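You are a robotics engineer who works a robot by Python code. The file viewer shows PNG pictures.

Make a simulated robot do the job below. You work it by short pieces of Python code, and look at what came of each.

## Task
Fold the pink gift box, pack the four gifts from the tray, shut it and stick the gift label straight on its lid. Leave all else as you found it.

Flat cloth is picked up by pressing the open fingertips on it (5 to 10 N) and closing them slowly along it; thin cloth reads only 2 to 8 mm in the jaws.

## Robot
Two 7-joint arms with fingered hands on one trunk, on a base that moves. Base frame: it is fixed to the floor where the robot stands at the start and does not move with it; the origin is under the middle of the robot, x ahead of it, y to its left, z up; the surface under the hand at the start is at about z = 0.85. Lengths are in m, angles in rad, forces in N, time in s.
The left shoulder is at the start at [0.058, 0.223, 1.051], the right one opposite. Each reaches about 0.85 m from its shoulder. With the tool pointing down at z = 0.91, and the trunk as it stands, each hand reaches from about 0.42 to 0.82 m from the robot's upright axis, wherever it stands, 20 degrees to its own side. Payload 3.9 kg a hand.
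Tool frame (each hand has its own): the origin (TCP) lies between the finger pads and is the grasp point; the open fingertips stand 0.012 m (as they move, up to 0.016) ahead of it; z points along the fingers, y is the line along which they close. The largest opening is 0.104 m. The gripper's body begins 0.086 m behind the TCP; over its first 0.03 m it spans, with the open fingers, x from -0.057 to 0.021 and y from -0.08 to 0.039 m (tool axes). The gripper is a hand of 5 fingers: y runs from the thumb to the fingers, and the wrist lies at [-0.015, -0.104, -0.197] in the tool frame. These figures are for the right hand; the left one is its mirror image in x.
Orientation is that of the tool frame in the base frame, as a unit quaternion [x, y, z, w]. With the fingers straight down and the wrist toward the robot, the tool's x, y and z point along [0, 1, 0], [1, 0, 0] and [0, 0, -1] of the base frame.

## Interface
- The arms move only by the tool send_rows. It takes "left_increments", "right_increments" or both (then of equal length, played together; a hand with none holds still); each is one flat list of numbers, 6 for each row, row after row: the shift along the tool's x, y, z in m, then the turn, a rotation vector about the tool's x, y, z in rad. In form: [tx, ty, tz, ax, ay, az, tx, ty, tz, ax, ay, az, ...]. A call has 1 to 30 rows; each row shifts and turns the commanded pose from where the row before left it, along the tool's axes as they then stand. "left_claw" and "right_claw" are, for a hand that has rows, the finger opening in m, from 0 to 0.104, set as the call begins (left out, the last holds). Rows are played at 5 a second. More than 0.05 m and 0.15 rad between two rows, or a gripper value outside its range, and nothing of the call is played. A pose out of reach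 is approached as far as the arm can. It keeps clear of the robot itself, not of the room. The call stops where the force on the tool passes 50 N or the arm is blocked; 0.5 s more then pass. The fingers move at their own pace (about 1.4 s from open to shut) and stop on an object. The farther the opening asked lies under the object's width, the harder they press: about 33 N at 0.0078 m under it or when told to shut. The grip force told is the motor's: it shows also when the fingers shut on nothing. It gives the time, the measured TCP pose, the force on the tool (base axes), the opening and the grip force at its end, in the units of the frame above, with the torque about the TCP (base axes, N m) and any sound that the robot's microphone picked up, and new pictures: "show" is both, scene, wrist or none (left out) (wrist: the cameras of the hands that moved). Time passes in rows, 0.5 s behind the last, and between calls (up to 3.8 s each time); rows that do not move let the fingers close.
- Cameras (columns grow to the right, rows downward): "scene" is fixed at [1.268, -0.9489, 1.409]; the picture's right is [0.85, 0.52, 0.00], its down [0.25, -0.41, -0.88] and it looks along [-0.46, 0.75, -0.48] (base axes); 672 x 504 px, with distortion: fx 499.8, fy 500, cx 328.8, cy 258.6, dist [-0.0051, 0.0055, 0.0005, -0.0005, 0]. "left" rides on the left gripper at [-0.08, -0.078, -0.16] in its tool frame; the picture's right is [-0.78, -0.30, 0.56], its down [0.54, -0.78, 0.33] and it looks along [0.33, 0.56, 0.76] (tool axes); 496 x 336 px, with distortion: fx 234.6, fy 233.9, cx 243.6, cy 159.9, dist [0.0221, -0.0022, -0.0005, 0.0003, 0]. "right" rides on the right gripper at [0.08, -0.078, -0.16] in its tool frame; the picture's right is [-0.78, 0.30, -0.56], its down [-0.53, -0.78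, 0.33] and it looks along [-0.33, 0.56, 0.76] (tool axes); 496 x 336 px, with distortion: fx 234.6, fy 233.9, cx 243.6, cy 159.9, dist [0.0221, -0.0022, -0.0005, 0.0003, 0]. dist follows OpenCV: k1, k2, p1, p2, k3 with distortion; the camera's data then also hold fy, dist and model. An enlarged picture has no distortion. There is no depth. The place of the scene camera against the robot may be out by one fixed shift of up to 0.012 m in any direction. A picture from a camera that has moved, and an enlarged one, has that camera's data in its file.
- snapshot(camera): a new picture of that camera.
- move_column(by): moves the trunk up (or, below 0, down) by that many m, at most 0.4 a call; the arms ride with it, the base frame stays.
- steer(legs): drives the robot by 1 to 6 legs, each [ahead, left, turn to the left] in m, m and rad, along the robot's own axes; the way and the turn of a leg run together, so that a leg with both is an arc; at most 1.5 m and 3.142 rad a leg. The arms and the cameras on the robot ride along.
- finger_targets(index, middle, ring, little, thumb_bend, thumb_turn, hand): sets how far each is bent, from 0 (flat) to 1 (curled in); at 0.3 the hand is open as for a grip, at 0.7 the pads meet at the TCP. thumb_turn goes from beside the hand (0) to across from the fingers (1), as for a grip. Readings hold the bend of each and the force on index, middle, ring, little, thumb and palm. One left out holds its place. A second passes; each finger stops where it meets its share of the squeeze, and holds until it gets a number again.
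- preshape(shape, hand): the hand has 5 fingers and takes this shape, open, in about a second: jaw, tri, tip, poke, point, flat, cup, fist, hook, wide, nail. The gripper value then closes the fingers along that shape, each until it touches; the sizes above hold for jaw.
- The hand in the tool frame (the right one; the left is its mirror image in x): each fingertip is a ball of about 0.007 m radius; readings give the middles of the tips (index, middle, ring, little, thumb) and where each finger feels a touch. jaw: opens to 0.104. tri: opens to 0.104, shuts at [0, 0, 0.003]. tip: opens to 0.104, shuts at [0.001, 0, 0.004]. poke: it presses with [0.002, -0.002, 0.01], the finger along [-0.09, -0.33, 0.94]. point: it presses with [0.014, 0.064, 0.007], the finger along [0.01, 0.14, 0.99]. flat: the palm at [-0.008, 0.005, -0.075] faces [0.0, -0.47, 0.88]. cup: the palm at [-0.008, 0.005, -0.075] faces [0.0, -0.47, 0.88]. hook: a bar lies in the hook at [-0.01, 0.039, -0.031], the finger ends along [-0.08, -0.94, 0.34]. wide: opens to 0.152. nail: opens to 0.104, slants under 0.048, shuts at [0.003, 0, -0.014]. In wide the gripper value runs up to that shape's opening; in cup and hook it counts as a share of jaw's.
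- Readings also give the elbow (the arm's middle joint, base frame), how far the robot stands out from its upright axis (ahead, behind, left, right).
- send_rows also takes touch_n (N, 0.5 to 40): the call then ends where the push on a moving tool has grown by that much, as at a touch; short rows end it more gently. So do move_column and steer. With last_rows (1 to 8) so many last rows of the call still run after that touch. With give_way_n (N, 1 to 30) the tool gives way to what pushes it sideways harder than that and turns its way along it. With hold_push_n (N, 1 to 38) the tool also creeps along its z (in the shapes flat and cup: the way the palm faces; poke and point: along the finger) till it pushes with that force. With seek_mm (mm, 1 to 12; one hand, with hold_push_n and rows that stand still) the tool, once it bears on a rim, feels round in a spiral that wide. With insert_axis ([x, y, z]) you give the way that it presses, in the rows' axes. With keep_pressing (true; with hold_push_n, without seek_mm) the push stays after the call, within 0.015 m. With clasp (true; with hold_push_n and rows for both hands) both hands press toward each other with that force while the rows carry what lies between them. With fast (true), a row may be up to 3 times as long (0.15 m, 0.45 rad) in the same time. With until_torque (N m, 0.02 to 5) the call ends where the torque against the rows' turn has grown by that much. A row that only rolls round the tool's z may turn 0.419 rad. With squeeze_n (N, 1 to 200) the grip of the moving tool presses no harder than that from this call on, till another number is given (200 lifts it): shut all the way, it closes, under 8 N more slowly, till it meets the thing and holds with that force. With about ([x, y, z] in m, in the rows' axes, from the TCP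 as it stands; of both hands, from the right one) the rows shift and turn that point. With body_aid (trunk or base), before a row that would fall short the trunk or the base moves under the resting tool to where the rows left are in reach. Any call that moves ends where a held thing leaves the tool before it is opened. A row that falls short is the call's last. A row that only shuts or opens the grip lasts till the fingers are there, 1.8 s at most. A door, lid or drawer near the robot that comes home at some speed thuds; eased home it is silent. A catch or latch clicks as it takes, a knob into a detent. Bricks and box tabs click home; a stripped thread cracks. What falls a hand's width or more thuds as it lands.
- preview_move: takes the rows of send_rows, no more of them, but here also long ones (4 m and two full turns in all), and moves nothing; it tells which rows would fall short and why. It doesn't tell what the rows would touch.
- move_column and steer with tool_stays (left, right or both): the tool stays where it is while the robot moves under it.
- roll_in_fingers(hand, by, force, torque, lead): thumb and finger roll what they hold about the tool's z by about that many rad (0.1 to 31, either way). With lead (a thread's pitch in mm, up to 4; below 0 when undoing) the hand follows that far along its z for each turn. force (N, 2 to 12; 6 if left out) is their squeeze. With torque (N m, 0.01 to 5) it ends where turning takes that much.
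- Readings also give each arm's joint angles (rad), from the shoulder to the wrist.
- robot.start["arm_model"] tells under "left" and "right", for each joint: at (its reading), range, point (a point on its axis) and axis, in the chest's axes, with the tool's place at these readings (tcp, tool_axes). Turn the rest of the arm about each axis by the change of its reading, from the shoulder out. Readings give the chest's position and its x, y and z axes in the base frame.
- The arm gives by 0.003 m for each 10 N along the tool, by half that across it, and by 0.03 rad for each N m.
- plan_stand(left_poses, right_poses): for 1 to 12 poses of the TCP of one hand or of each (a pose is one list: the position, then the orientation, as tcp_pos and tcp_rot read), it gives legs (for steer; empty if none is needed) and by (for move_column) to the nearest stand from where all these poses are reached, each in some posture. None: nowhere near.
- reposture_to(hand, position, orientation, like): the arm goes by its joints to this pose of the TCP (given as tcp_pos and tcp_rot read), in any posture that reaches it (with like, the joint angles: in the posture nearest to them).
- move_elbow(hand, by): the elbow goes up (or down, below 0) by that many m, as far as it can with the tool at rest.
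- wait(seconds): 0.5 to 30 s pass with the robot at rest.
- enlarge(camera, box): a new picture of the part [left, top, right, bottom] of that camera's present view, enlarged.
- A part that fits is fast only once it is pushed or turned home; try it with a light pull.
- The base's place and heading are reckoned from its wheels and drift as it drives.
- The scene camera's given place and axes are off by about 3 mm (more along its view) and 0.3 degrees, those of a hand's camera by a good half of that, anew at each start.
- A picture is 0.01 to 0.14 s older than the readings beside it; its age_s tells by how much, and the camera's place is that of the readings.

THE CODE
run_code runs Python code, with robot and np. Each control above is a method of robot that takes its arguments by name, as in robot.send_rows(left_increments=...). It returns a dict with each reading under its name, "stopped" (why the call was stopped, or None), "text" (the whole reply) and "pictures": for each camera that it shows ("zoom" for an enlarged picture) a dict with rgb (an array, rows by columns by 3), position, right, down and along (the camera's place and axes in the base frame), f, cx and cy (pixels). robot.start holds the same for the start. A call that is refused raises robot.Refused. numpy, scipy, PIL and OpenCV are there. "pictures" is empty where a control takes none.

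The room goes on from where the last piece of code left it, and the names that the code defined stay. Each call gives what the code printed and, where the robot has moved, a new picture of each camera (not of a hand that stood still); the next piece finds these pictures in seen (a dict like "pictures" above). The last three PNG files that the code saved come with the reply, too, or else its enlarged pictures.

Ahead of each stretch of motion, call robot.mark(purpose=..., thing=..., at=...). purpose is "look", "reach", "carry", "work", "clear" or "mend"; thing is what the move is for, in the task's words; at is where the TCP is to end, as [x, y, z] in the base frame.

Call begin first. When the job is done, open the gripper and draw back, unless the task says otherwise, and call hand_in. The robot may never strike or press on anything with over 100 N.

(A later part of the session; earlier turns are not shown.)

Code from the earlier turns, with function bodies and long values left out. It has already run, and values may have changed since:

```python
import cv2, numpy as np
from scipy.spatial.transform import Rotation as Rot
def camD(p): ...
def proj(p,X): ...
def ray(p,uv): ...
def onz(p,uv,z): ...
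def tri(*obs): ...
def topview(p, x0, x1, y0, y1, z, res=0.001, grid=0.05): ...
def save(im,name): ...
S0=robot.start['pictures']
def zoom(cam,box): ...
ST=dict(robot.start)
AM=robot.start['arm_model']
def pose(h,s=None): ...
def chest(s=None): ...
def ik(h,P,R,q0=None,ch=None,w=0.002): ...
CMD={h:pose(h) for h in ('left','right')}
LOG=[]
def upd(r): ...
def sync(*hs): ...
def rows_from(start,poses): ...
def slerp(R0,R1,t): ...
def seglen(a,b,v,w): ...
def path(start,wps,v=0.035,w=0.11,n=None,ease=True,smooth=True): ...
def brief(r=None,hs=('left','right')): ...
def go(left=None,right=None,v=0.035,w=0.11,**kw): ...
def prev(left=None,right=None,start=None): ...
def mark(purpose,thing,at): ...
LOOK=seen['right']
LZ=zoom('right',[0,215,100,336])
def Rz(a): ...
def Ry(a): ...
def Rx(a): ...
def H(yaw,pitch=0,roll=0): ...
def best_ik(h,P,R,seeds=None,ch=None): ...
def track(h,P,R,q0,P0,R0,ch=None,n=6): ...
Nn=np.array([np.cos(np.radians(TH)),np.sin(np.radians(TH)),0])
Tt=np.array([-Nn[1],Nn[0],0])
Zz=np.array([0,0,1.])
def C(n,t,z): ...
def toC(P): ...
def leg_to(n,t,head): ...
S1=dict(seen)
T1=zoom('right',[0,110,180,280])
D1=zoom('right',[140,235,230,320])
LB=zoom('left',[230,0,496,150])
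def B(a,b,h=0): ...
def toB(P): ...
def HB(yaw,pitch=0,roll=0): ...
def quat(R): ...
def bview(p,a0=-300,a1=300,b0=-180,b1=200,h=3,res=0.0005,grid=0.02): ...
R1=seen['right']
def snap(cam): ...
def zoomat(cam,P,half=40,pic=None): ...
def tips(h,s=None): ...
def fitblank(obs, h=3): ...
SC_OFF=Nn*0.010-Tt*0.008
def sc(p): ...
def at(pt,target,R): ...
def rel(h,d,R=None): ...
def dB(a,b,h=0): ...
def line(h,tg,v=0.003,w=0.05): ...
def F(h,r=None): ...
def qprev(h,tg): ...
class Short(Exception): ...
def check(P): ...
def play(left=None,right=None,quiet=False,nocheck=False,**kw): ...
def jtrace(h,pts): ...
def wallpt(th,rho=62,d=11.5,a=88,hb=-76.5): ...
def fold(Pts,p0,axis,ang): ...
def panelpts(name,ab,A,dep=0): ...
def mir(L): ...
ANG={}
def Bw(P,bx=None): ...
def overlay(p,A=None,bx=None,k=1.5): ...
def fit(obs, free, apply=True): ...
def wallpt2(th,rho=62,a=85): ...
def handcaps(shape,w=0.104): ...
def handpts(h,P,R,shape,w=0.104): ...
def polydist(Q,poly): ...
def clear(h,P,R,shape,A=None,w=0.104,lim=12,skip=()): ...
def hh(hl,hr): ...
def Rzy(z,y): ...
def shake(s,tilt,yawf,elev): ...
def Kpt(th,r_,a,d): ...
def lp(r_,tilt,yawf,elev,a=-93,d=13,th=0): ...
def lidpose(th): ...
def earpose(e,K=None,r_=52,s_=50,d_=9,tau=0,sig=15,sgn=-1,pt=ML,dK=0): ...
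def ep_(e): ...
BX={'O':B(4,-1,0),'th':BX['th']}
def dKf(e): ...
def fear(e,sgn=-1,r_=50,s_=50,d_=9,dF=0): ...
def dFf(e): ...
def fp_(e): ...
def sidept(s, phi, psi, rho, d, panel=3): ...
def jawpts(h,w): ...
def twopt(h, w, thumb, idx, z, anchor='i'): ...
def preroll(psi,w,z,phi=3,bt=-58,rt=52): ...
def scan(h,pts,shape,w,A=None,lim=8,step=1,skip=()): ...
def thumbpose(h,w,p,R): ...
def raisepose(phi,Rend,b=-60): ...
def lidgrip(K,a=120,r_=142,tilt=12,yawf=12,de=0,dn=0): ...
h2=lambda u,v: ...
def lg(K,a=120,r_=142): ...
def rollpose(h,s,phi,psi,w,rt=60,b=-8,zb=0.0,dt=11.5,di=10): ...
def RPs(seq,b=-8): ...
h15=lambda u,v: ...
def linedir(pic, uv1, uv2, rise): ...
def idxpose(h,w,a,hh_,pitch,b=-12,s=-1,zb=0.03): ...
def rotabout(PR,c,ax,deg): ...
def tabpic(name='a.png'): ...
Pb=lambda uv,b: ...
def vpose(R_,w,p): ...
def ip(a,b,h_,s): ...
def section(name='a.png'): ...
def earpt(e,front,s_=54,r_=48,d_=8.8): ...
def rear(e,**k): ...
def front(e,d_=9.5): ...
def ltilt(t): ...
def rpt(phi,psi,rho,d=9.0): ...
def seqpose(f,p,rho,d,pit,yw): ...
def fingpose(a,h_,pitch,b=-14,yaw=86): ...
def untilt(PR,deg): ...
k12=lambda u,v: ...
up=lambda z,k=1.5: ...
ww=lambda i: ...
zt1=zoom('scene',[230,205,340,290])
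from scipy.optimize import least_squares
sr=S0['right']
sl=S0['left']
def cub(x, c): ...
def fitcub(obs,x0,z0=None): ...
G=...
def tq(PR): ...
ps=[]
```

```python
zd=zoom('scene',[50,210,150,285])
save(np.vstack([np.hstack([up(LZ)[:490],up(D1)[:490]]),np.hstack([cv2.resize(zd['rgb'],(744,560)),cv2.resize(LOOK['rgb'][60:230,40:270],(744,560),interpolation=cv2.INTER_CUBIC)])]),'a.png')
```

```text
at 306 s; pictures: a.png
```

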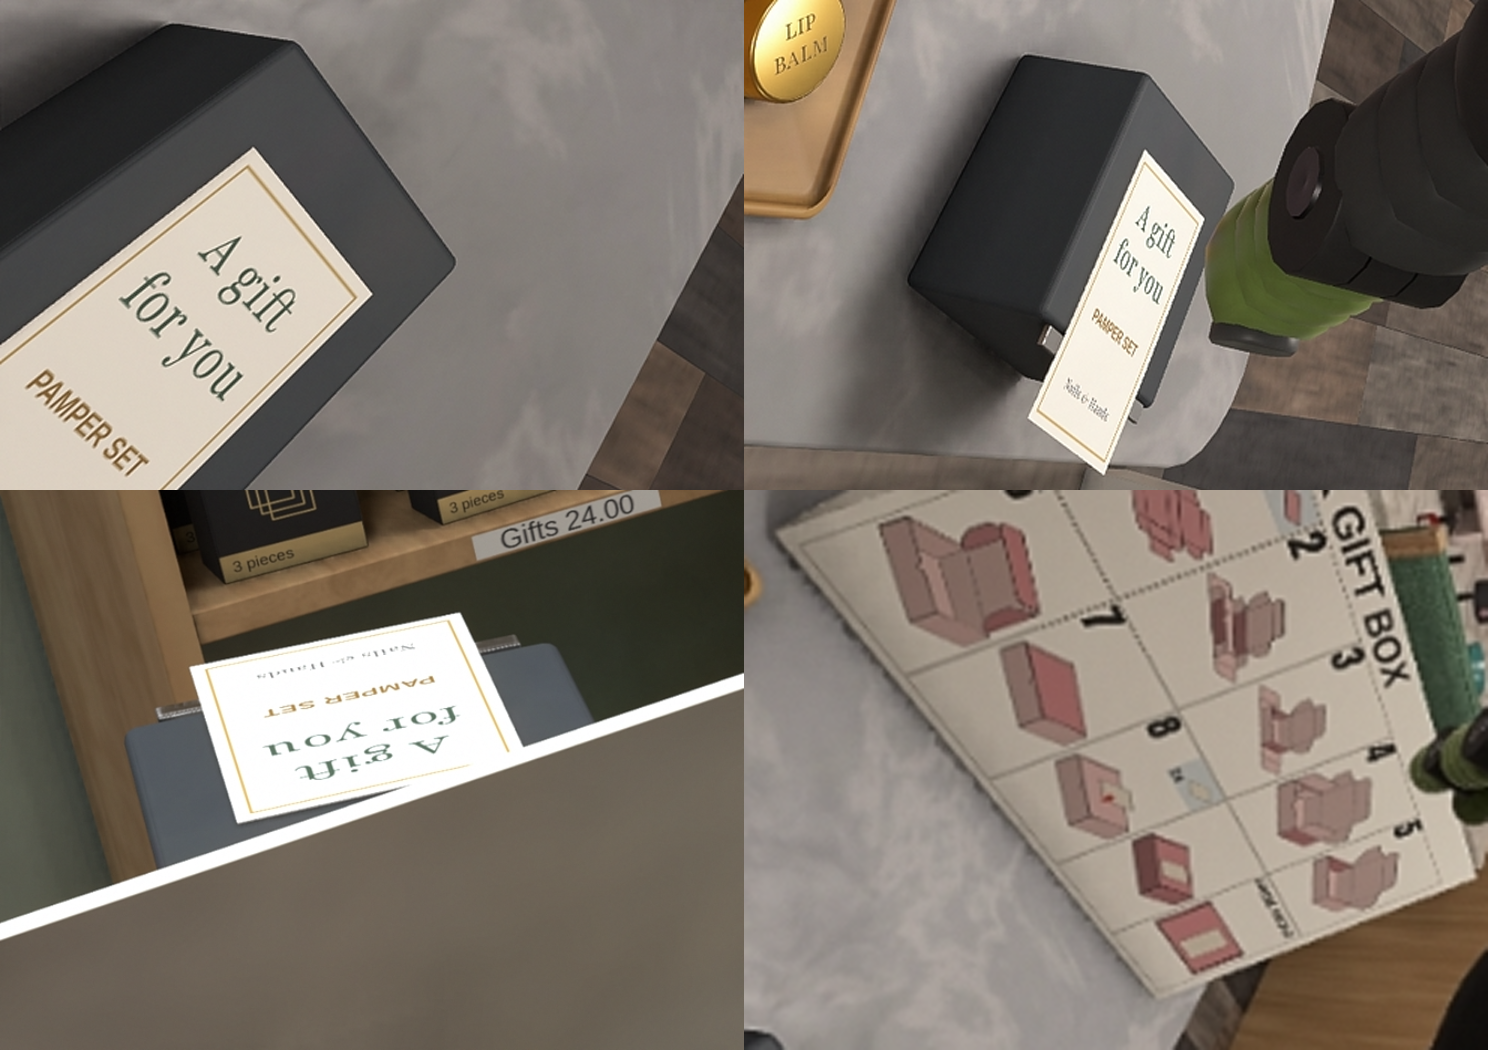

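```python
zds=sc(zd); kz=lambda u,v:((u+.5)*zd['rgb'].shape[1]/744-.5,(v-490+.5)*zd['rgb'].shape[0]/560-.5)
LBL={}
for nm,ob in (('nl',[(D1,h15(1028-744,418)),(zds,kz(460,613))]),('nr',[(D1,h15(1104-744,474)),(zds,kz(191,666))]),('fr',[(D1,h15(1204-744,222)),(zds,kz(237,823))]),('fl',[(D1,h15(1145-744,150)),(LZ,h15(252,148))]),('fr2',[(D1,h15(1204-744,222)),(LZ,h15(372,294))]),
   ('bar_l',[(D1,h15(1046-744,325)),(zds,kz(518,637))]),('bar_r',[(D1,h15(1140-744,403)),(zds,kz(157,709))])):
    X,res=tri(*ob); LBL[nm]=X; print(nm,X.round(4),toC(X).round(3),(res*1000).round(1))
print(np.linalg.norm(LBL['nl']-LBL['nr']),np.linalg.norm(LBL['nr']-LBL['fr']))
R_=snap('right'); L_=snap('left'); zs=sc(zoom('scene',[310,90,460,230]))
save(np.hstack([overlay(L_),overlay(R_)]),'a.png'); save(overlay(zs,k=1.5),'b.png')
```

```text
nl [ 0.3115 -0.327   0.9246] [ 0.383 -0.239  0.925] [1.4 1.4]
nr [ 0.2753 -0.3941  0.925 ] [ 0.365 -0.313  0.925] [1.4 1.4]
fr [ 0.375  -0.4496  0.9254] [ 0.475 -0.342  0.925] [0.7 0.7]
fl [ 0.4108 -0.3694  0.931 ] [ 0.49  -0.256  0.931] [4.4 4.4]
fr2 [ 0.3744 -0.4347  0.9321] [ 0.471 -0.328  0.932] [3.7 3.7]
bar_l [ 0.3447 -0.3304  0.9247] [ 0.416 -0.234  0.925] [3.1 3.1]
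bar_r [ 0.2977 -0.4188  0.9253] [ 0.392 -0.332  0.925] [3.4 3.4]
0.07616789425743978 0.11411510477396827
at 306 s; pictures: a.png, b.png
```

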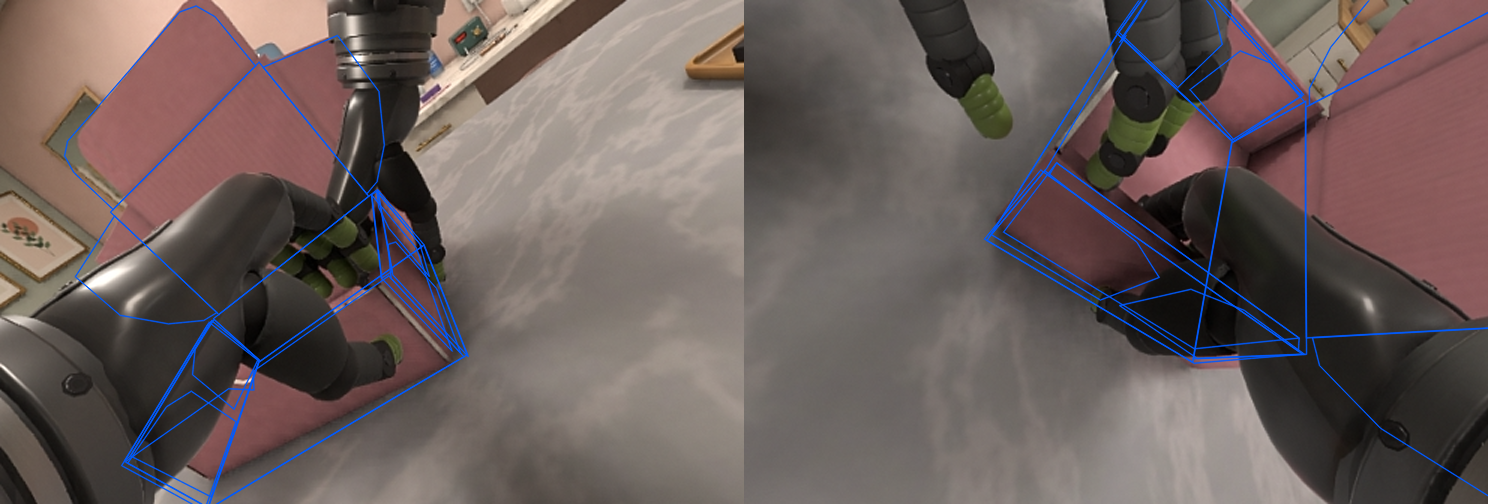

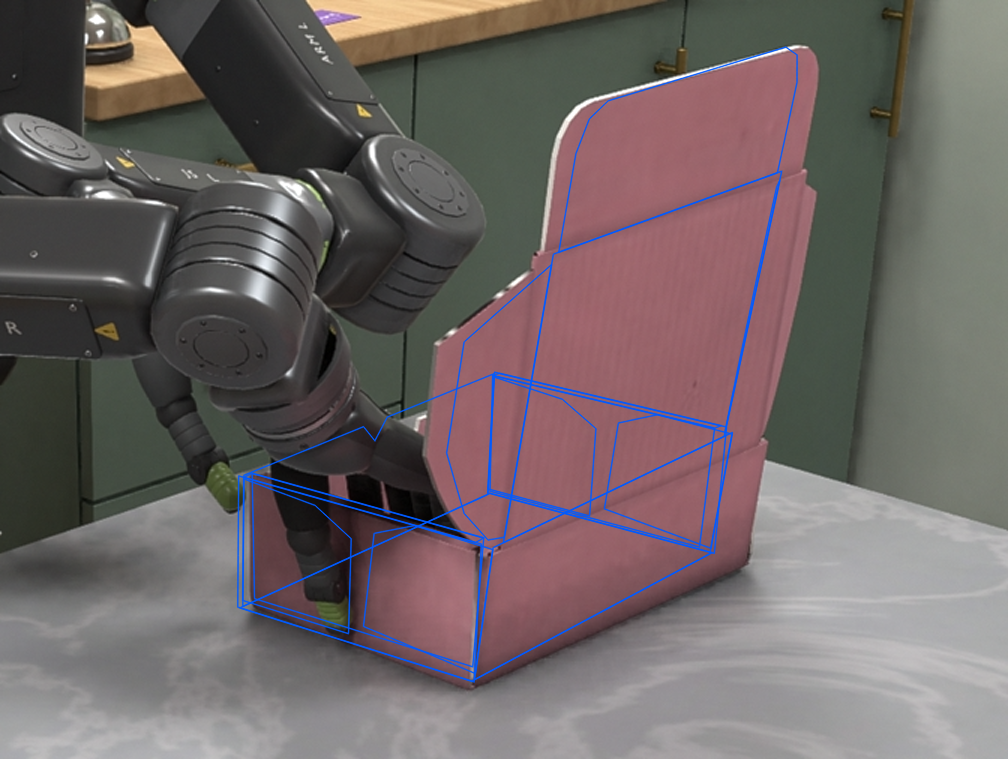

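```python
obs=[(zs,h15(474,689),'base',(120,78),3),(zs,h15(749,565),'base',(-120,78),3),(zs,h15(767,439),'K',(-116,150),2.5),(zs,h15(806,171),'lid',(-107,299),2.5),(zs,h15(533,254),'lid',(107,299),1),
(L_,h15(452,357),'base',(120.5,-78),3),(R_,h15(995-744,225),'base',(120.5,-78),3),(R_,h15(1193-744,367),'base',(120.5,78),3),(L_,h15(381,286),'F',(116,-151),1.5)]
fit(obs,['pose','K','lid']); print(BX,toC(BX['O']))
def chs(dt,dn=0,dz=0):
    cp,cR=chest(); return (cp+Tt*dt+Nn*dn+Zz*dz,cR)
def jt(h,pts,ch,q=None):
    q=np.array(ST[h+'_joint angles']) if q is None else q; out=[]
    for P,R in pts:
        q,ep,er_,js=ik(h,P,R,q,ch); out.append(np.r_[q,ep*1000])
    return np.array(out)
print(np.array(AM['right']['range']).round(2).tolist())
for dt in (-0.15,-0.2,-0.25):
    ch=chs(dt); print('dt',dt)
    for k,g in G.items():
        PR=(np.r_[g['c'],0.872],H(g['th']+90))
        print('  ',k,jt('right',path(CMD['right'],[PR]),ch)[-1].round(2))
    for yw in (90,0): print('   box',yw,jt('right',path(CMD['right'],[(B(0,0,20),HB(yw))]),ch)[-1].round(2))
    print('   L anchor',jt('left',path(CMD['left'],[(B(-110,0,15),HB(-90))]),ch)[-1].round(2))
```

```text
fit {'K': 86.4, 'lid': -0.3} [-4.8 13.  -4.9] res [0.5 1.6 1.6 3.  3.1 4.  2.6 1.7 5.4]
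{'O': array([0.693 , 0.3274, 0.85  ]), 'th': np.float64(-13.722400221691352)} [0.5898 0.4895 0.85  ]
[[-1.15, 2.97], [-0.4, 2.57], [-2.57, 2.57], [0.03, 2.51], [-2.86, 2.86], [-2.01, 2.01], [-3.0, 3.0]]
dt -0.15
   black [ 1.48  0.49 -1.46  0.59  2.09 -1.64 -1.82  0.03]
   green [ 1.47  0.53 -1.33  0.27  2.   -1.66 -1.84  0.42]
   purple [ 1.11  1.31 -1.23  2.06  1.   -0.95  0.68  0.  ]
   tin [ 1.03  1.36 -1.07  1.55  1.88 -0.96 -0.76  0.  ]
   box 90 [ 1.46 -0.23 -1.4   0.45  1.86 -1.13 -1.04  0.18]
   box 0 [ 1.45 -0.19 -1.55  1.02  0.78 -1.31  1.3   0.04]
   L anchor [ 1.33  0.67 -1.2   0.94  1.9  -1.44 -1.39  0.01]
dt -0.2
   black [ 1.46  0.45 -1.41  0.69  2.04 -1.59 -1.7   0.01]
   green [ 1.42  0.61 -1.28  0.61  1.98 -1.54 -1.62  0.01]
   purple [ 1.14  1.2  -1.25  2.11  0.89 -1.06  0.82  0.  ]
   tin [ 1.09  1.34 -1.15  1.68  1.77 -0.91 -0.57  0.  ]
   box 90 [ 1.49 -0.4  -1.52  0.23  2.   -1.08 -1.11  7.67]
   box 0 [ 1.46 -0.38 -1.57  0.74  0.81 -1.25  1.25  0.3 ]
   L anchor [ 1.35  0.69 -1.22  0.81  1.95 -1.5  -1.52  0.01]
dt -0.25
   black [ 1.44  0.39 -1.37  0.73  2.   -1.54 -1.61  0.01]
   green [ 1.39  0.6  -1.25  0.77  1.94 -1.48 -1.47  0.01]
   purple [ 1.2   1.07 -1.32  2.14  0.82 -1.17  0.96  0.01]
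   tin [ 1.16  1.29 -1.23  1.78  1.64 -0.87 -0.38  0.  ]
   box 90 [ 1.48 -0.4  -1.57  0.36  1.99 -0.94 -0.99 22.59]
   box 0 [ 1.45 -0.4  -1.57  0.76  0.77 -1.17  1.31 20.34]
   L anchor [ 1.4   0.68 -1.26  0.61  1.98 -1.58 -1.68  0.02]
at 306 s; pictures: none, as the robot has not moved
```

```python
c0=CMD['left']
waitL=(B(-185,-35,125),HB(-80,0))
W=[(c0[0]+Zz*0.045+dB(-8,-6),c0[1]),(B(-20,-85,135),HB(-30,18)),waitL]
pl=path(c0,W,v=0.04,w=0.13)
scan('left',pl,'jaw',0.036,lim=25,step=1)
print([hh((*p,'jaw',0.036),(*pose('right'),'jaw',0.012))[0] for p in pl[:6]],check({'left':pl}))
```

```text
0 [110. -85.  83.] [ 0.93 -0.07 -1.23  1.78 -0.31 -1.73  1.16  0.03] F/i2:14 F/m2:14 F/r2:15 F/t2:17 F/l2:24 eFR/i2:10 eFR/m2:18 eFR/t2:19 R1/i2:7 R1/m2:18 R1/t2:19 R2/i2:5 R2/m2:10 R2/t2:22 R2/i1:23 R3/i2:7 R3/m2:10 R3/t2:21 R3/i1:25
1 [103. -89. 113.] [ 0.86 -0.12 -1.11  1.84 -0.39 -1.75  1.    0.04] 
2 [ 86. -90. 122.] [ 0.84 -0.06 -1.01  1.94 -0.27 -1.71  0.86  0.03] 
3 [ 59. -90. 128.] [ 0.85  0.04 -0.94  2.03 -0.08 -1.68  0.77  0.03] 
4 [ 27. -89. 132.] [ 0.91  0.2  -0.89  2.1   0.18 -1.62  0.75  0.02] 
5 [ -4. -87. 135.] [ 0.97  0.36 -0.86  2.12  0.43 -1.51  0.71  0.01] 
6 [-29. -84. 135.] [ 1.01  0.49 -0.83  2.11  0.65 -1.4   0.6   0.01] 
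7 [-52. -80. 135.] [ 1.04  0.58 -0.82  2.06  0.84 -1.32  0.45  0.  ] 
8 [-75. -75. 135.] [ 1.07  0.65 -0.8   2.    1.03 -1.27  0.26  0.  ] 
9 [-98. -70. 134.] [ 1.09  0.69 -0.79  1.92  1.2  -1.25  0.06  0.  ] 
10 [-120.  -63.  133.] [ 1.13  0.72 -0.79  1.82  1.36 -1.28 -0.15  0.01] 
11 [-141.  -55.  131.] [ 1.17  0.73 -0.81  1.7   1.49 -1.32 -0.35  0.01] 
12 [-161.  -47.  129.] [ 1.23  0.73 -0.86  1.58  1.6  -1.38 -0.54  0.01] 
13 [-179.  -38.  126.] [ 1.3   0.72 -0.94  1.45  1.69 -1.44 -0.71  0.01] 
14 [-185.  -35.  125.] [ 1.35  0.72 -1.01  1.4   1.75 -1.44 -0.78  0.  ] 
[24, 31, 37, 48, 67, 89] None
at 306 s; pictures: scene
```

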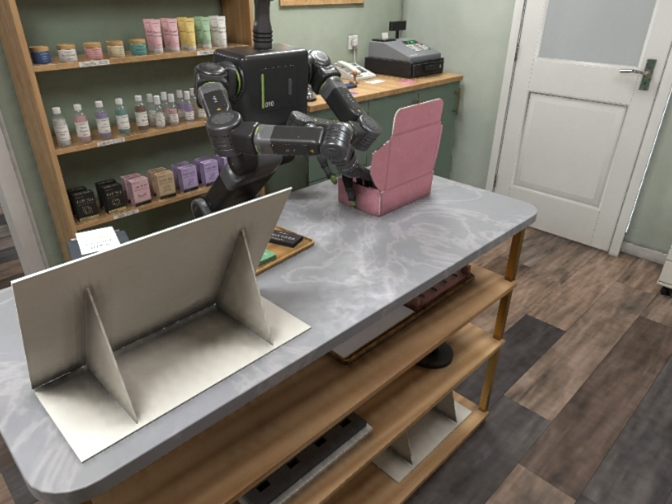

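```python
mark('clear','gift box',waitL[0])
r=play(left=pl,right=[CMD['right']],squeeze_n=16)
L_=snap('left'); R_=snap('right')
zl=zoomat('left',B(112,0,20),half=70); save(np.hstack([up(zl)[:490],overlay(L_)[:490]]),'a.png')
```

```text
t 309.7 stopped: None
  left [0.7051 0.5139 0.9688] err [ 2.2 -1.6 -6.2] rot 0.024 F [0.6, -0.6, 0.0] T [-0.02, -0.02, -0.02] w 0.0358 ff [0.0, 0.0, 0.0, 0.0, 0.1, 0.1] q [1.306, 0.703, -0.93, 1.429, 1.677, -1.482, -0.754]
  right [0.6544 0.2024 0.8687] err [-2.6  3.3 -0.3] rot 0.018 F [0.4, 0.3, -0.1] T [0.02, -0.02, 0.03] w 0.016 ff [5.5, 2.8, 1.1, 0.0, 9.1, 0.0] q [1.342, 0.517, -1.237, 1.082, 1.854, -1.363, -1.192]
  text: ["left joints allow a turn about the tool's z of: [1.92, -3.84]", "right joints allow a turn about the tool's z of: [4.014, -0.873]", 'stops so far: 1, the hardest at 51 N']
at 310 s; pictures: scene, left, a.png
```

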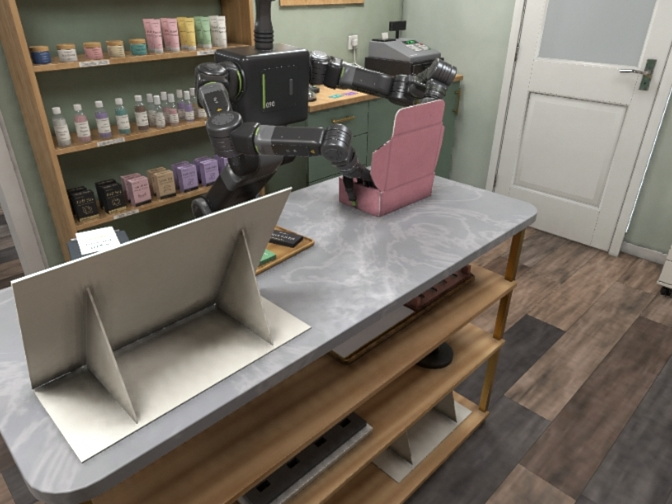

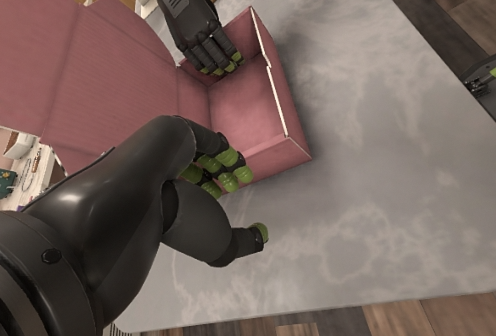

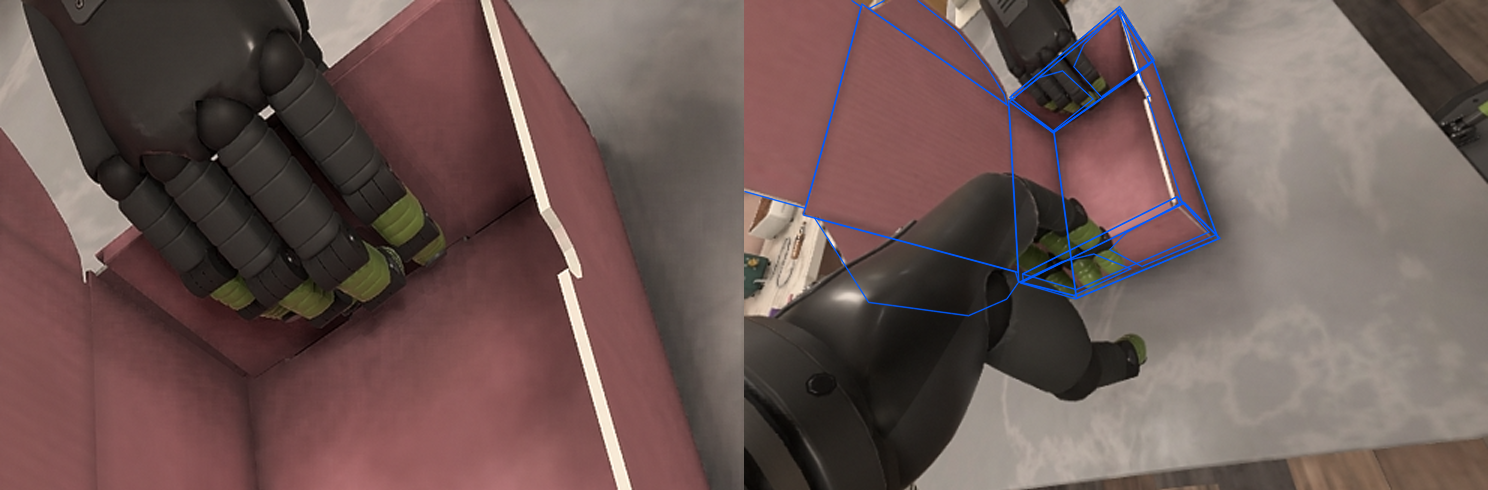

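```python
pre={h:pose(h) for h in ('left','right')}; preC=dict(CMD); rb0=np.array(ST['robot x, y, heading'])
mark('carry','gift box: slide it next to the tray',CMD['right'][0]-Tt*0.175)
r=upd(robot.steer(legs=[[0.0,-0.175,0.0]]))
rb1=np.array(ST['robot x, y, heading']); print(rb0,rb1,r['stopped'])
dth=rb1[2]-rb0[2]; Q=Rot.from_rotvec([0,0,dth]).as_matrix(); mv=lambda P:np.r_[rb1[:2],0]+Q@(P-np.r_[rb0[:2],0])
for h in CMD: CMD[h]=(mv(preC[h][0]),Q@preC[h][1])
BX['O']=mv(BX['O']); BX['th']+=np.degrees(dth)
brief(r)
L_=snap('left'); R_=snap('right'); save(np.hstack([overlay(L_),overlay(R_)]),'a.png')
zs=sc(zoom('scene',[230,110,420,290])); save(overlay(zs,k=1.5),'b.png')
```

```text
[ 0.142   0.4642 -0.242 ] [ 0.1026  0.2979 -0.242 ] None
t 311.7 stopped: None
  left [0.6631 0.3453 0.9687] err [-0.4 -3.9 -6.3] rot 0.024 F [0.6, -0.1, -0.2] T [0.02, 0.0, 0.0] w 0.0358 ff [0.0, 0.0, 0.0, 0.0, 0.0, 0.0] q [1.307, 0.703, -0.93, 1.429, 1.677, -1.482, -0.754]
  right [0.6137 0.0318 0.8689] err [-3.9 -1.  -0.1] rot 0.017 F [-0.1, 0.2, 1.5] T [0.05, -0.03, 0.01] w 0.0163 ff [6.0, 2.9, 0.6, 0.1, 9.5, 0.0] q [1.342, 0.517, -1.237, 1.084, 1.854, -1.363, -1.192]
  text: ['stops so far: 1, the hardest at 51 N']
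at 312 s; pictures: scene, right, left, a.png, b.png
```

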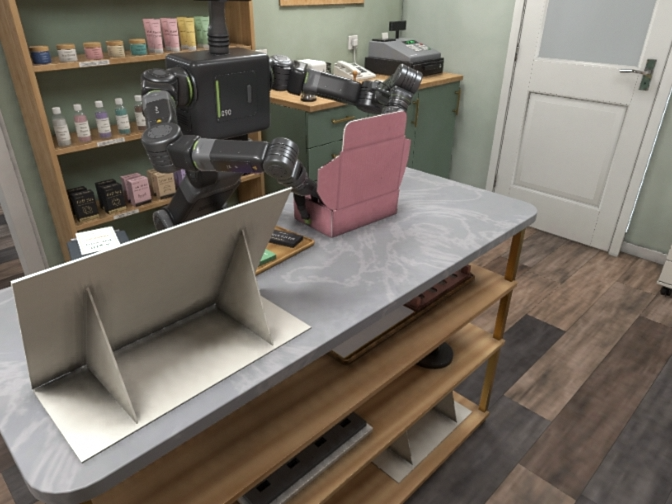

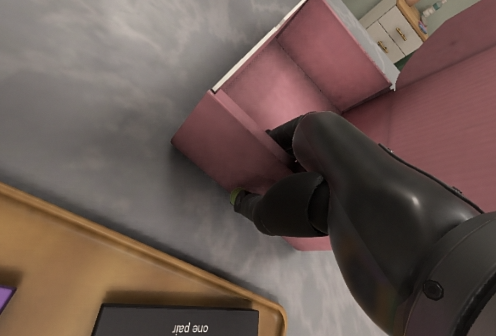

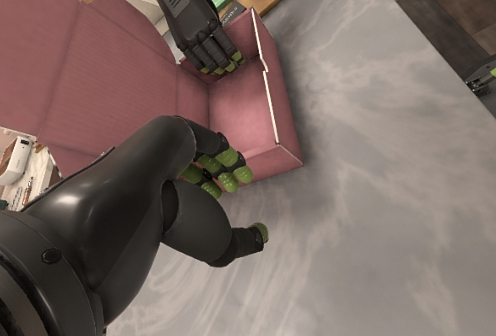

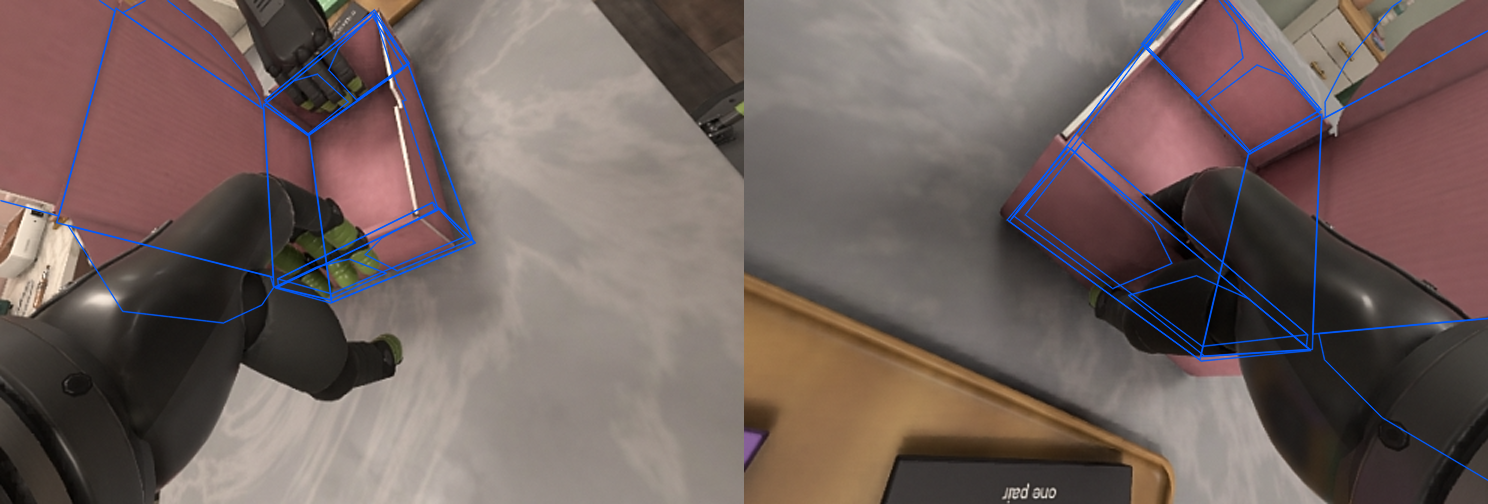

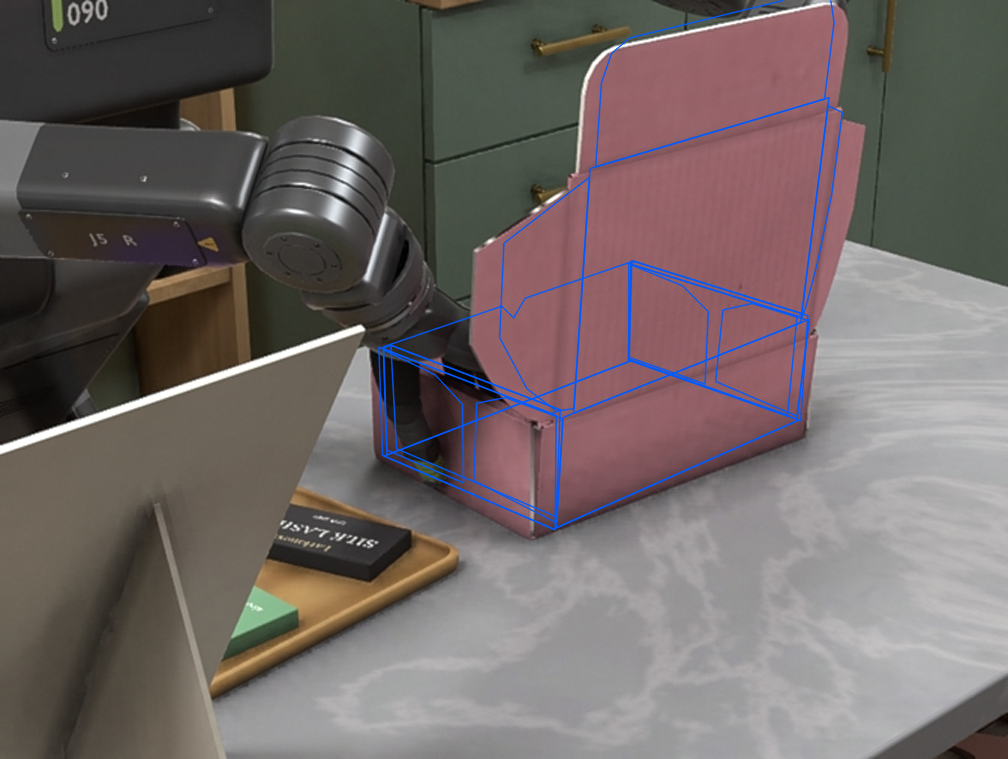

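```python
dsp=np.mean([pose(h)[0]-pre[h][0] for h in pre],0); dsp[2]=0
for h in CMD: CMD[h]=(preC[h][0]+dsp,preC[h][1])
obs=[(L_,h15(455,249),'base',(-120.5,-78),3),(L_,h15(416,215),'F',(-116,-151),1.5),(L_,h15(378,13),'F',(116,-151),1.5),(L_,h15(313,135),'base',(111,76),0),
(R_,h15(1002-744,212),'base',(120.5,-78),3),(R_,h15(1062-744,137),'F',(116,-151),1.5),(R_,h15(1190-744,373),'base',(120.5,78),3),(R_,h15(1160-744,60),'base',(-111,-76),0)]
fit(obs,['pose']); print(BX,toC(BX['O']))
z0_=zoom('scene',[230,110,420,290])
def f(x):
    p=dict(z0_); p['position']=np.array(p['position'])+np.r_[x,0]; out=[]
    for uv,pn,ab,d in (((535,539),'base',(120,78),3),((805,436),'base',(-120,78),3),((817,335),'K',(-116,150),2.5),((375,458),'base',(120.5,-78),3)):
        Wp=Bw(panelpts(pn,ab,ANG,d))[0]; dd=ray(p,h15(*uv))[0]; v=Wp-p['position']; out+=list((v-dd*(v@dd))*1000)
    return out
s=least_squares(f,SC_OFF[:2]); print(s.x,np.linalg.norm(s.fun.reshape(-1,3),axis=1).round(1))
print('black far-left top',onz(R_,h15(1131-744,466),0.868),'near-left',onz(R_,h15(897-744,460),0.868),'purple far-left',onz(R_,h15(768-744,432),0.869),'tray corner',onz(R_,h15(1168-744,463),0.863))
g=G['black']; u=np.array([np.cos(np.radians(g['th'])),np.sin(np.radians(g['th']))]); v=np.array([-u[1],u[0]]); print(g['c']+u*.05+v*.025,g['c']-u*.05+v*.025)
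```

```text
fit {} [ 4.1  7.1 -5. ] res [6.3 2.7 1.9 6.  2.7 2.7 1.7 5.6]
{'O': array([0.6595, 0.1554, 0.85  ]), 'th': np.float64(-18.70341553777127)} [0.6001 0.3146 0.85  ]
[ 0.0091 -0.0071] [2.  1.5 1.9 0.6]
black far-left top [[ 0.6432 -0.0381  0.868 ]] near-left [[ 0.5429 -0.0486  0.868 ]] purple far-left [[ 0.505  -0.0457  0.869 ]] tray corner [[ 0.6705 -0.034   0.863 ]]
[ 0.6473 -0.0362] [ 0.5478 -0.0461]
at 312 s; pictures: 876_zoom.png
```

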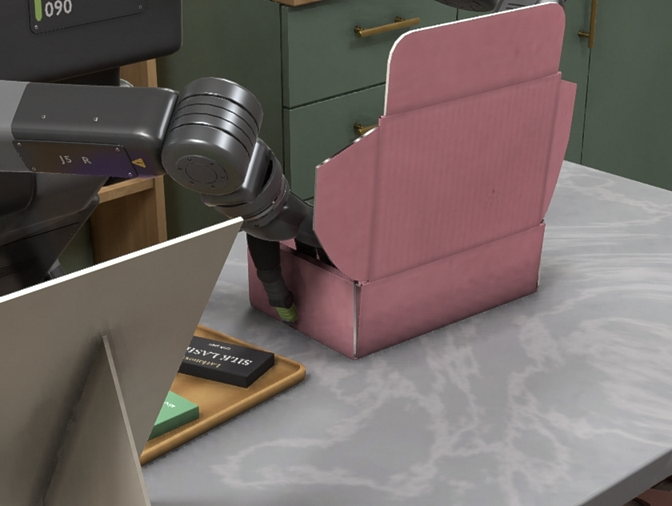

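```python
SC_OFF=np.r_[s.x,0]
for g in G.values(): g['c']=g['c']-[0.004,0.002]
seenw={}
for l in LOG:
    for h in ('right',):
        if l.get(h+'_shape')=='jaw' and max(l[h+'_finger forces'])<0.3: seenw[round(l[h+'_grip_width'],2)]=np.array(l[h+'_fingertips'])
for k in sorted(seenw): print(k,(seenw[k]*1000).round(1).tolist())
g=G['green']; Rg=H(g['th']+90); Pg=np.r_[g['c'],0.869]
c0=CMD['right']; hovG=(Pg+[0,0,0.045],Rg)
W=[(c0[0]+Zz*0.06,c0[1]),(c0[0]+Zz*0.092+dB(25,-8),c0[1]),(0.5*(c0[0]+Pg)*[1,1,0]+[0,0,0.955]-0.008*Nn,Rg),hovG]
pr=[c0]+path(c0,W,v=0.04)
print(check({'right':pr}))
scan('right',pr,'jaw',lambda i:min(0.096,0.016+0.015*(i+1)),lim=15)
```

```text
0.03 [[6.8, 25.0, 4.5], [-11.2, 24.4, 4.1], [-28.0, 25.1, 0.9], [-42.2, 27.1, -12.4], [-0.4, -24.7, 3.2]]
0.04 [[5.7, 25.7, 4.8], [-11.3, 24.8, 3.8], [-27.3, 25.4, 0.2], [-42.4, 26.4, -11.6], [-0.7, -25.3, 2.9]]
0.05 [[6.3, 32.2, 3.8], [-12.7, 32.1, 4.5], [-28.0, 32.9, 0.0], [-41.9, 34.7, -12.2], [-0.6, -33.5, 2.6]]
0.06 [[6.4, 40.7, 4.0], [-10.5, 40.5, 3.9], [-28.4, 41.4, 0.4], [-41.7, 42.4, -11.9], [0.0, -40.9, 2.9]]
0.1 [[5.4, 57.9, 3.1], [-10.6, 55.0, 4.7], [-27.3, 51.7, 1.4], [-43.9, 47.5, -15.0], [-0.1, -55.9, 3.4]]
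None
0 [133.  -1.  19.] [ 1.34  0.52 -1.24  1.07  1.86 -1.35 -1.21  0.  ] base/m2:5 base/i2:5 base/r2:9 eFR/i2:-3 eFR/i1:3 eFR/m2:5 eFR/m1:9 eFR/i0:9 eKR/m2:0 eKR/r2:3 eKR/l2:3 eKR/m1:7 eKR/i2:9 eKR/r1:9 eKR/l1:10 eKR/i1:13 eKR/r0:14 eKR/m0:14 eKR/l0:14 R1/i2:0 R1/m2:2 R1/r2:5 R1/l2:6 R1/i1:6 R1/m1:9 R1/i0:9 R1/r1:12 R1/l1:12 R1/m0:13 R1/r0:14 R1/l0:14 R2/i0:1 R2/m0:4 R2/r0:5 R2/l0:7 R2/palm:10 R2/l1:12 R3/i2:-8 R3/m2:-8 R3/r2:-5 R3/l2:-4 R3/i1:-4 R3/m1:-1 R3/i0:0 R3/r1:2 R3/l1:2 R3/m0:3 R3/r0:4 table/i2:8
1 [133.  -1.  34.] [ 1.37  0.52 -1.24  1.08  1.87 -1.37 -1.19  0.  ] eFR/i2:4 eFR/m2:10 eFR/i1:10 eFR/m1:15 eKR/m2:7 eKR/r2:10 eKR/l2:11 eKR/m1:14 eKR/i2:14 R1/i2:7 R1/m2:10 R1/r2:13 R1/i1:13 R1/l2:13 R2/i0:7 R2/m0:11 R2/i1:12 R2/l1:13 R2/r0:13 R2/l2:15 R3/i2:-3 R3/m2:0 R3/r2:3 R3/i1:3 R3/l2:3 R3/m1:6 R3/i0:6 R3/r1:9 R3/l1:9 R3/m0:10 R3/r0:12
2 [133.  -1.  69.] [ 1.43  0.53 -1.25  1.1   1.9  -1.41 -1.15  0.  ] eFR/i2:12 R1/i2:14 R2/i2:10 R2/i1:12 R2/m2:13 R2/l2:13 R2/r2:14 R2/m1:14 R3/i2:4 R3/m2:7 R3/r2:10 R3/i1:10 R3/l2:13 R3/m1:13
3 [149.  -8. 106.] [ 1.5   0.59 -1.26  1.15  1.95 -1.45 -1.12  0.  ] 
4 [181.  -6. 110.] [ 1.51  0.65 -1.27  1.15  1.97 -1.46 -1.14  0.  ] 
5 [222.   4. 107.] [ 1.52  0.7  -1.29  1.1   2.   -1.48 -1.21  0.01] 
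6 [260.  13. 100.] [ 1.52  0.73 -1.31  1.01  2.02 -1.51 -1.3   0.01] 
7 [296.  22.  87.] [ 1.52  0.73 -1.34  0.88  2.04 -1.55 -1.42  0.01] 
8 [328.  30.  71.] [ 1.52  0.71 -1.37  0.72  2.06 -1.58 -1.55  0.02] 
9 [340.  33.  64.] [ 1.52  0.69 -1.39  0.65  2.07 -1.6  -1.61  0.02]
at 312 s; pictures: scene
```

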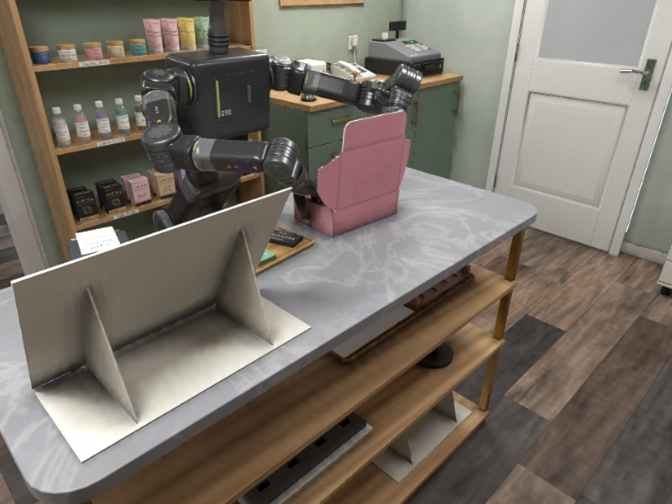

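```python
W=[(c0[0]+Zz*0.055+dB(-10,0),c0[1]),(c0[0]+Zz*0.092+dB(12,-8),c0[1]),(0.5*(c0[0]+Pg)*[1,1,0]+[0,0,0.955]-0.008*Nn,Rg),hovG]
pr=[c0,c0]+path(c0,W,v=0.036)
mark('reach','green sheet masks (gift)',Pg)
r=play(right=pr,right_claw=0.096,squeeze_n=14)
R_=snap('right'); print(np.array(r['right_fingertips'])*1000)
save(np.hstack([up(R_,1.5)[:500],topview(R_,0.41,0.66,-0.28,-0.03,0.867,res=0.0005,grid=0.02)[:500]]),'a.png')
```

```text
t 316.4 stopped: None
  right [ 0.5803 -0.1747  0.9165] err [-1.7  2.3  2.5] rot 0.016 F [-0.6, -0.1, -0.2] T [0.02, -0.01, 0.0] w 0.0941 ff [0.1, 0.1, 0.1, 0.0, 0.0, 0.0] q [1.457, 0.679, -1.161, 0.674, 1.895, -1.67, -1.564]
  text: ["right joints allow a turn about the tool's z of: [4.014, -0.175]", 'stops so far: 1, the hardest at 51 N']
[[  6.6  55.3   3.9]
 [-10.5  55.2   4.4]
 [-26.9  55.1  -0.1]
 [-41.9  51.4 -16.2]
 [  0.  -56.    3.2]]
at 316 s; pictures: scene, right, a.png
```

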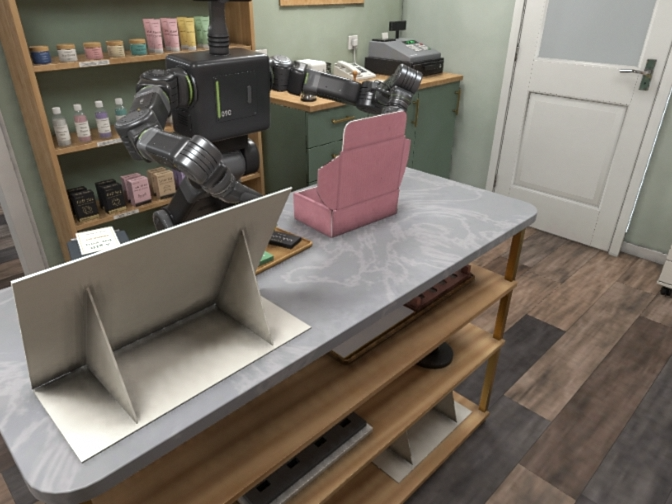

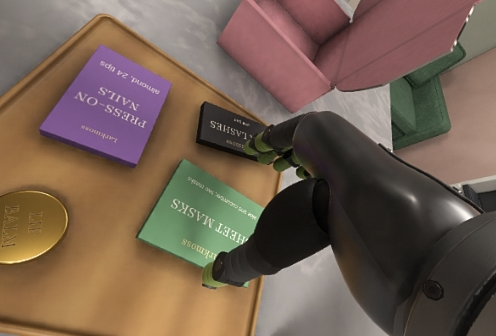

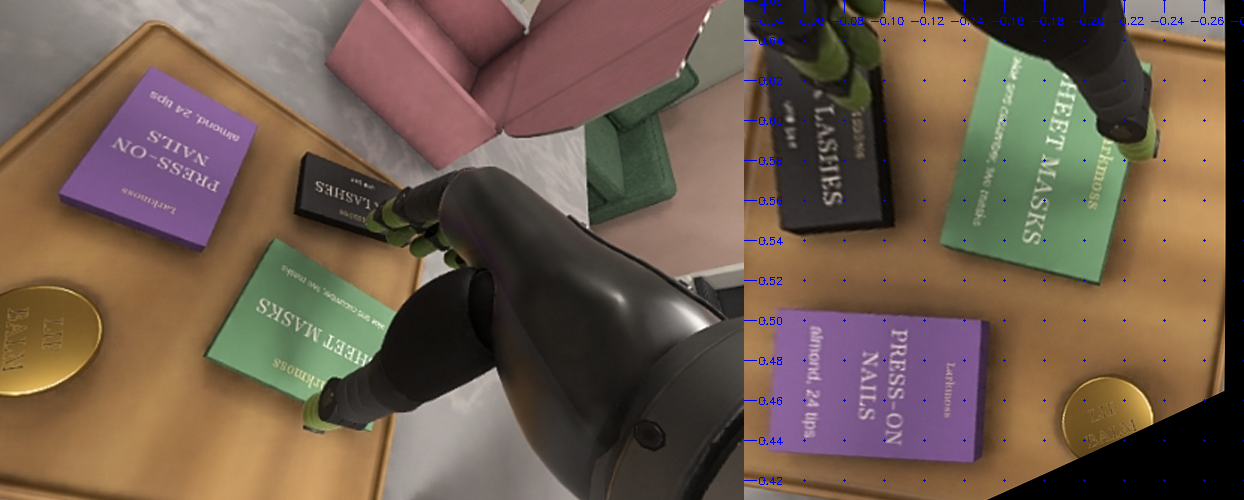

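```python
RG=R_
for nm,pts in (('green',[(274,239),(205,354),(372,428)]),('purple',[(151,68),(256,123),(206,245),(60,196)]),('black',[(305,153),(298,207)])):
    for z_ in (0.867,):
        P=np.array([onz(RG,h15(*p),z_)[0] for p in pts]); print(nm,P[:,:2].round(4).tolist(),[round(np.linalg.norm(P[i+1]-P[i])*1000,1) for i in range(len(P)-1)],[round(np.degrees(np.arctan2(*(P[i+1]-P[i])[[1,0]])),1) for i in range(len(P)-1)])
za=zoom('right',[120,90,290,300]); zb=zoom('right',[0,20,190,280])
print(za['rgb'].shape,zb['rgb'].shape)
save(up(za,2),'a.png'); save(up(zb,2),'b.png')
```

```text
green [[0.5381, -0.129], [0.5183, -0.2064], [0.6289, -0.2317]] [np.float64(80.0), np.float64(113.5)] [np.float64(-104.4), np.float64(-12.9)]
purple [[0.4355, -0.0438], [0.5045, -0.0456], [0.5005, -0.1474], [0.4305, -0.1459]] [np.float64(69.0), np.float64(101.9), np.float64(70.0)] [np.float64(-1.5), np.float64(-92.2), np.float64(178.7)]
black [[0.5446, -0.0507], [0.5489, -0.0987]] [np.float64(48.2)] [np.float64(-84.8)]
(331, 496, 3) (331, 496, 3)
at 316 s; pictures: a.png, b.png
```

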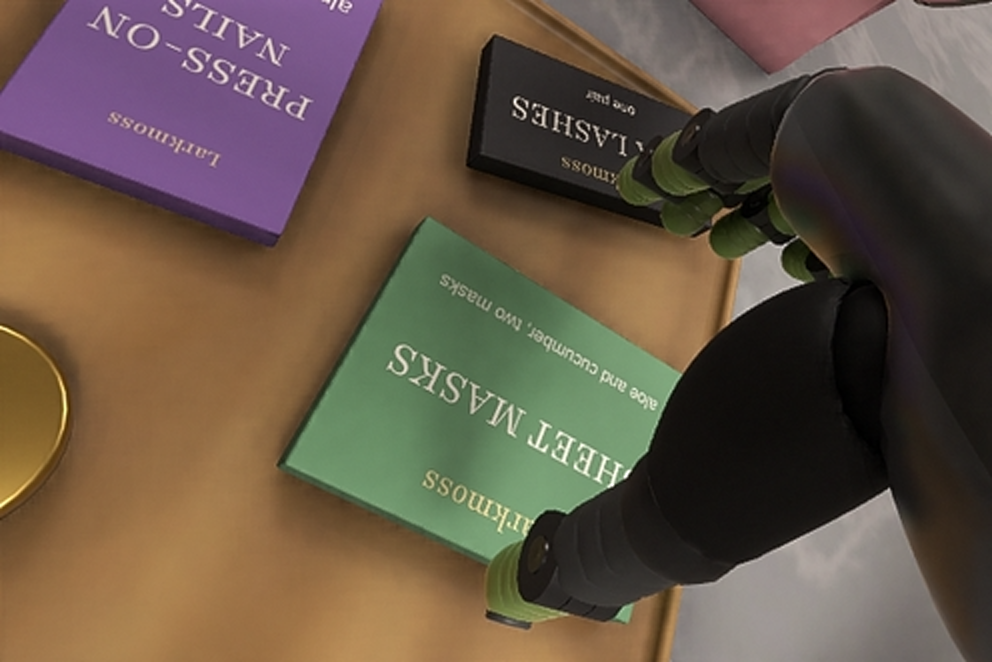

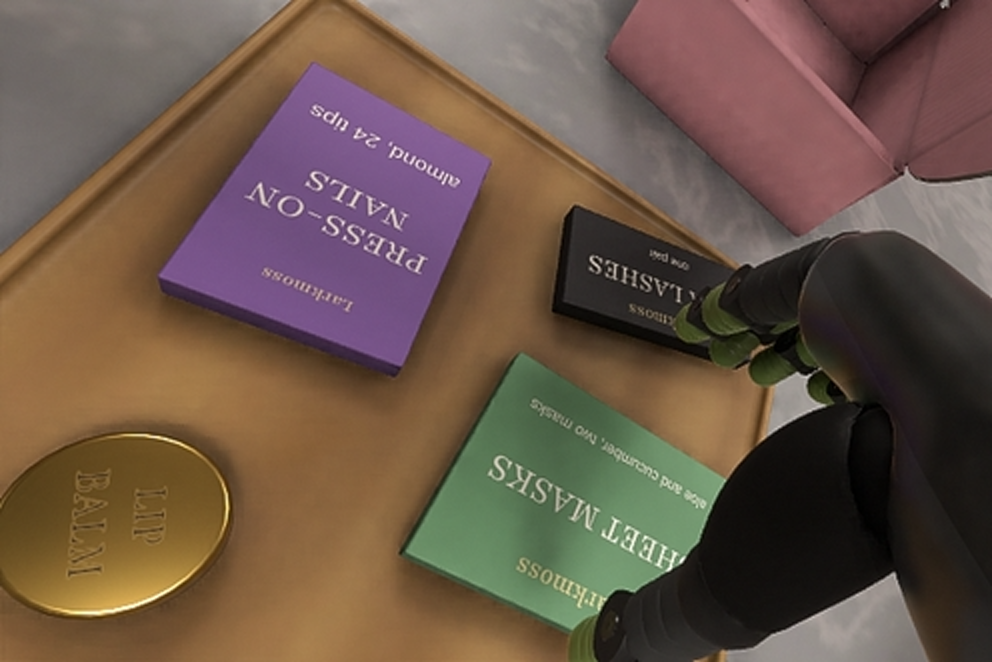

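```python
G['green'].update(c=np.array([0.582,-0.181]),th=-13.5)
G['purple'].update(c=np.array([0.468,-0.0965]),th=-91.8)
Rg=H(-13.5+90); Pc=np.array([0.5817,-0.1828,0.0])
pr=path(CMD['right'],[(Pc+[0,0,0.895],Rg),(Pc+[0,0,0.874],Rg)],v=0.012,ease=False)+[(Pc+[0,0,z],Rg) for z in np.arange(0.872,0.8595,-0.002)]
r=play(right=pr,touch_n=2.0)
print(tips('right').round(4))
R_=snap('right'); save(up(zoom('right',[110,90,340,300]),1.5),'a.png')
```

```text
t 319.7 stopped: stopped in row 10 (right hand): the force on the tool changed by as much as was asked; the commanded pose now lies on the row's line, as far along as the tool got
  right [ 0.578  -0.1792  0.8679] err [0. 0. 0.] rot 0.0 F [0.3, -0.1, 1.4] T [0.03, -0.02, -0.03] w 0.0941 ff [0.0, 1.0, 0.0, 0.0, 0.0, 0.0] q [1.384, 0.646, -1.145, 0.59, 1.874, -1.627, -1.658]
  text: ["right joints allow a turn about the tool's z of: [4.014, -0.175]", 'stops so far: 1, the hardest at 51 N', "stopped in row 10 (right hand): the force on the tool changed by as much as was asked; the commanded pose now lies on the row's line, as far along as the tool got"]
[[ 0.5844 -0.1239  0.864 ]
 [ 0.6017 -0.1273  0.8633]
 [ 0.617  -0.1319  0.8675]
 [ 0.6309 -0.139   0.8834]
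 [ 0.5649 -0.2337  0.8648]]
at 320 s; pictures: scene, right, a.png
```

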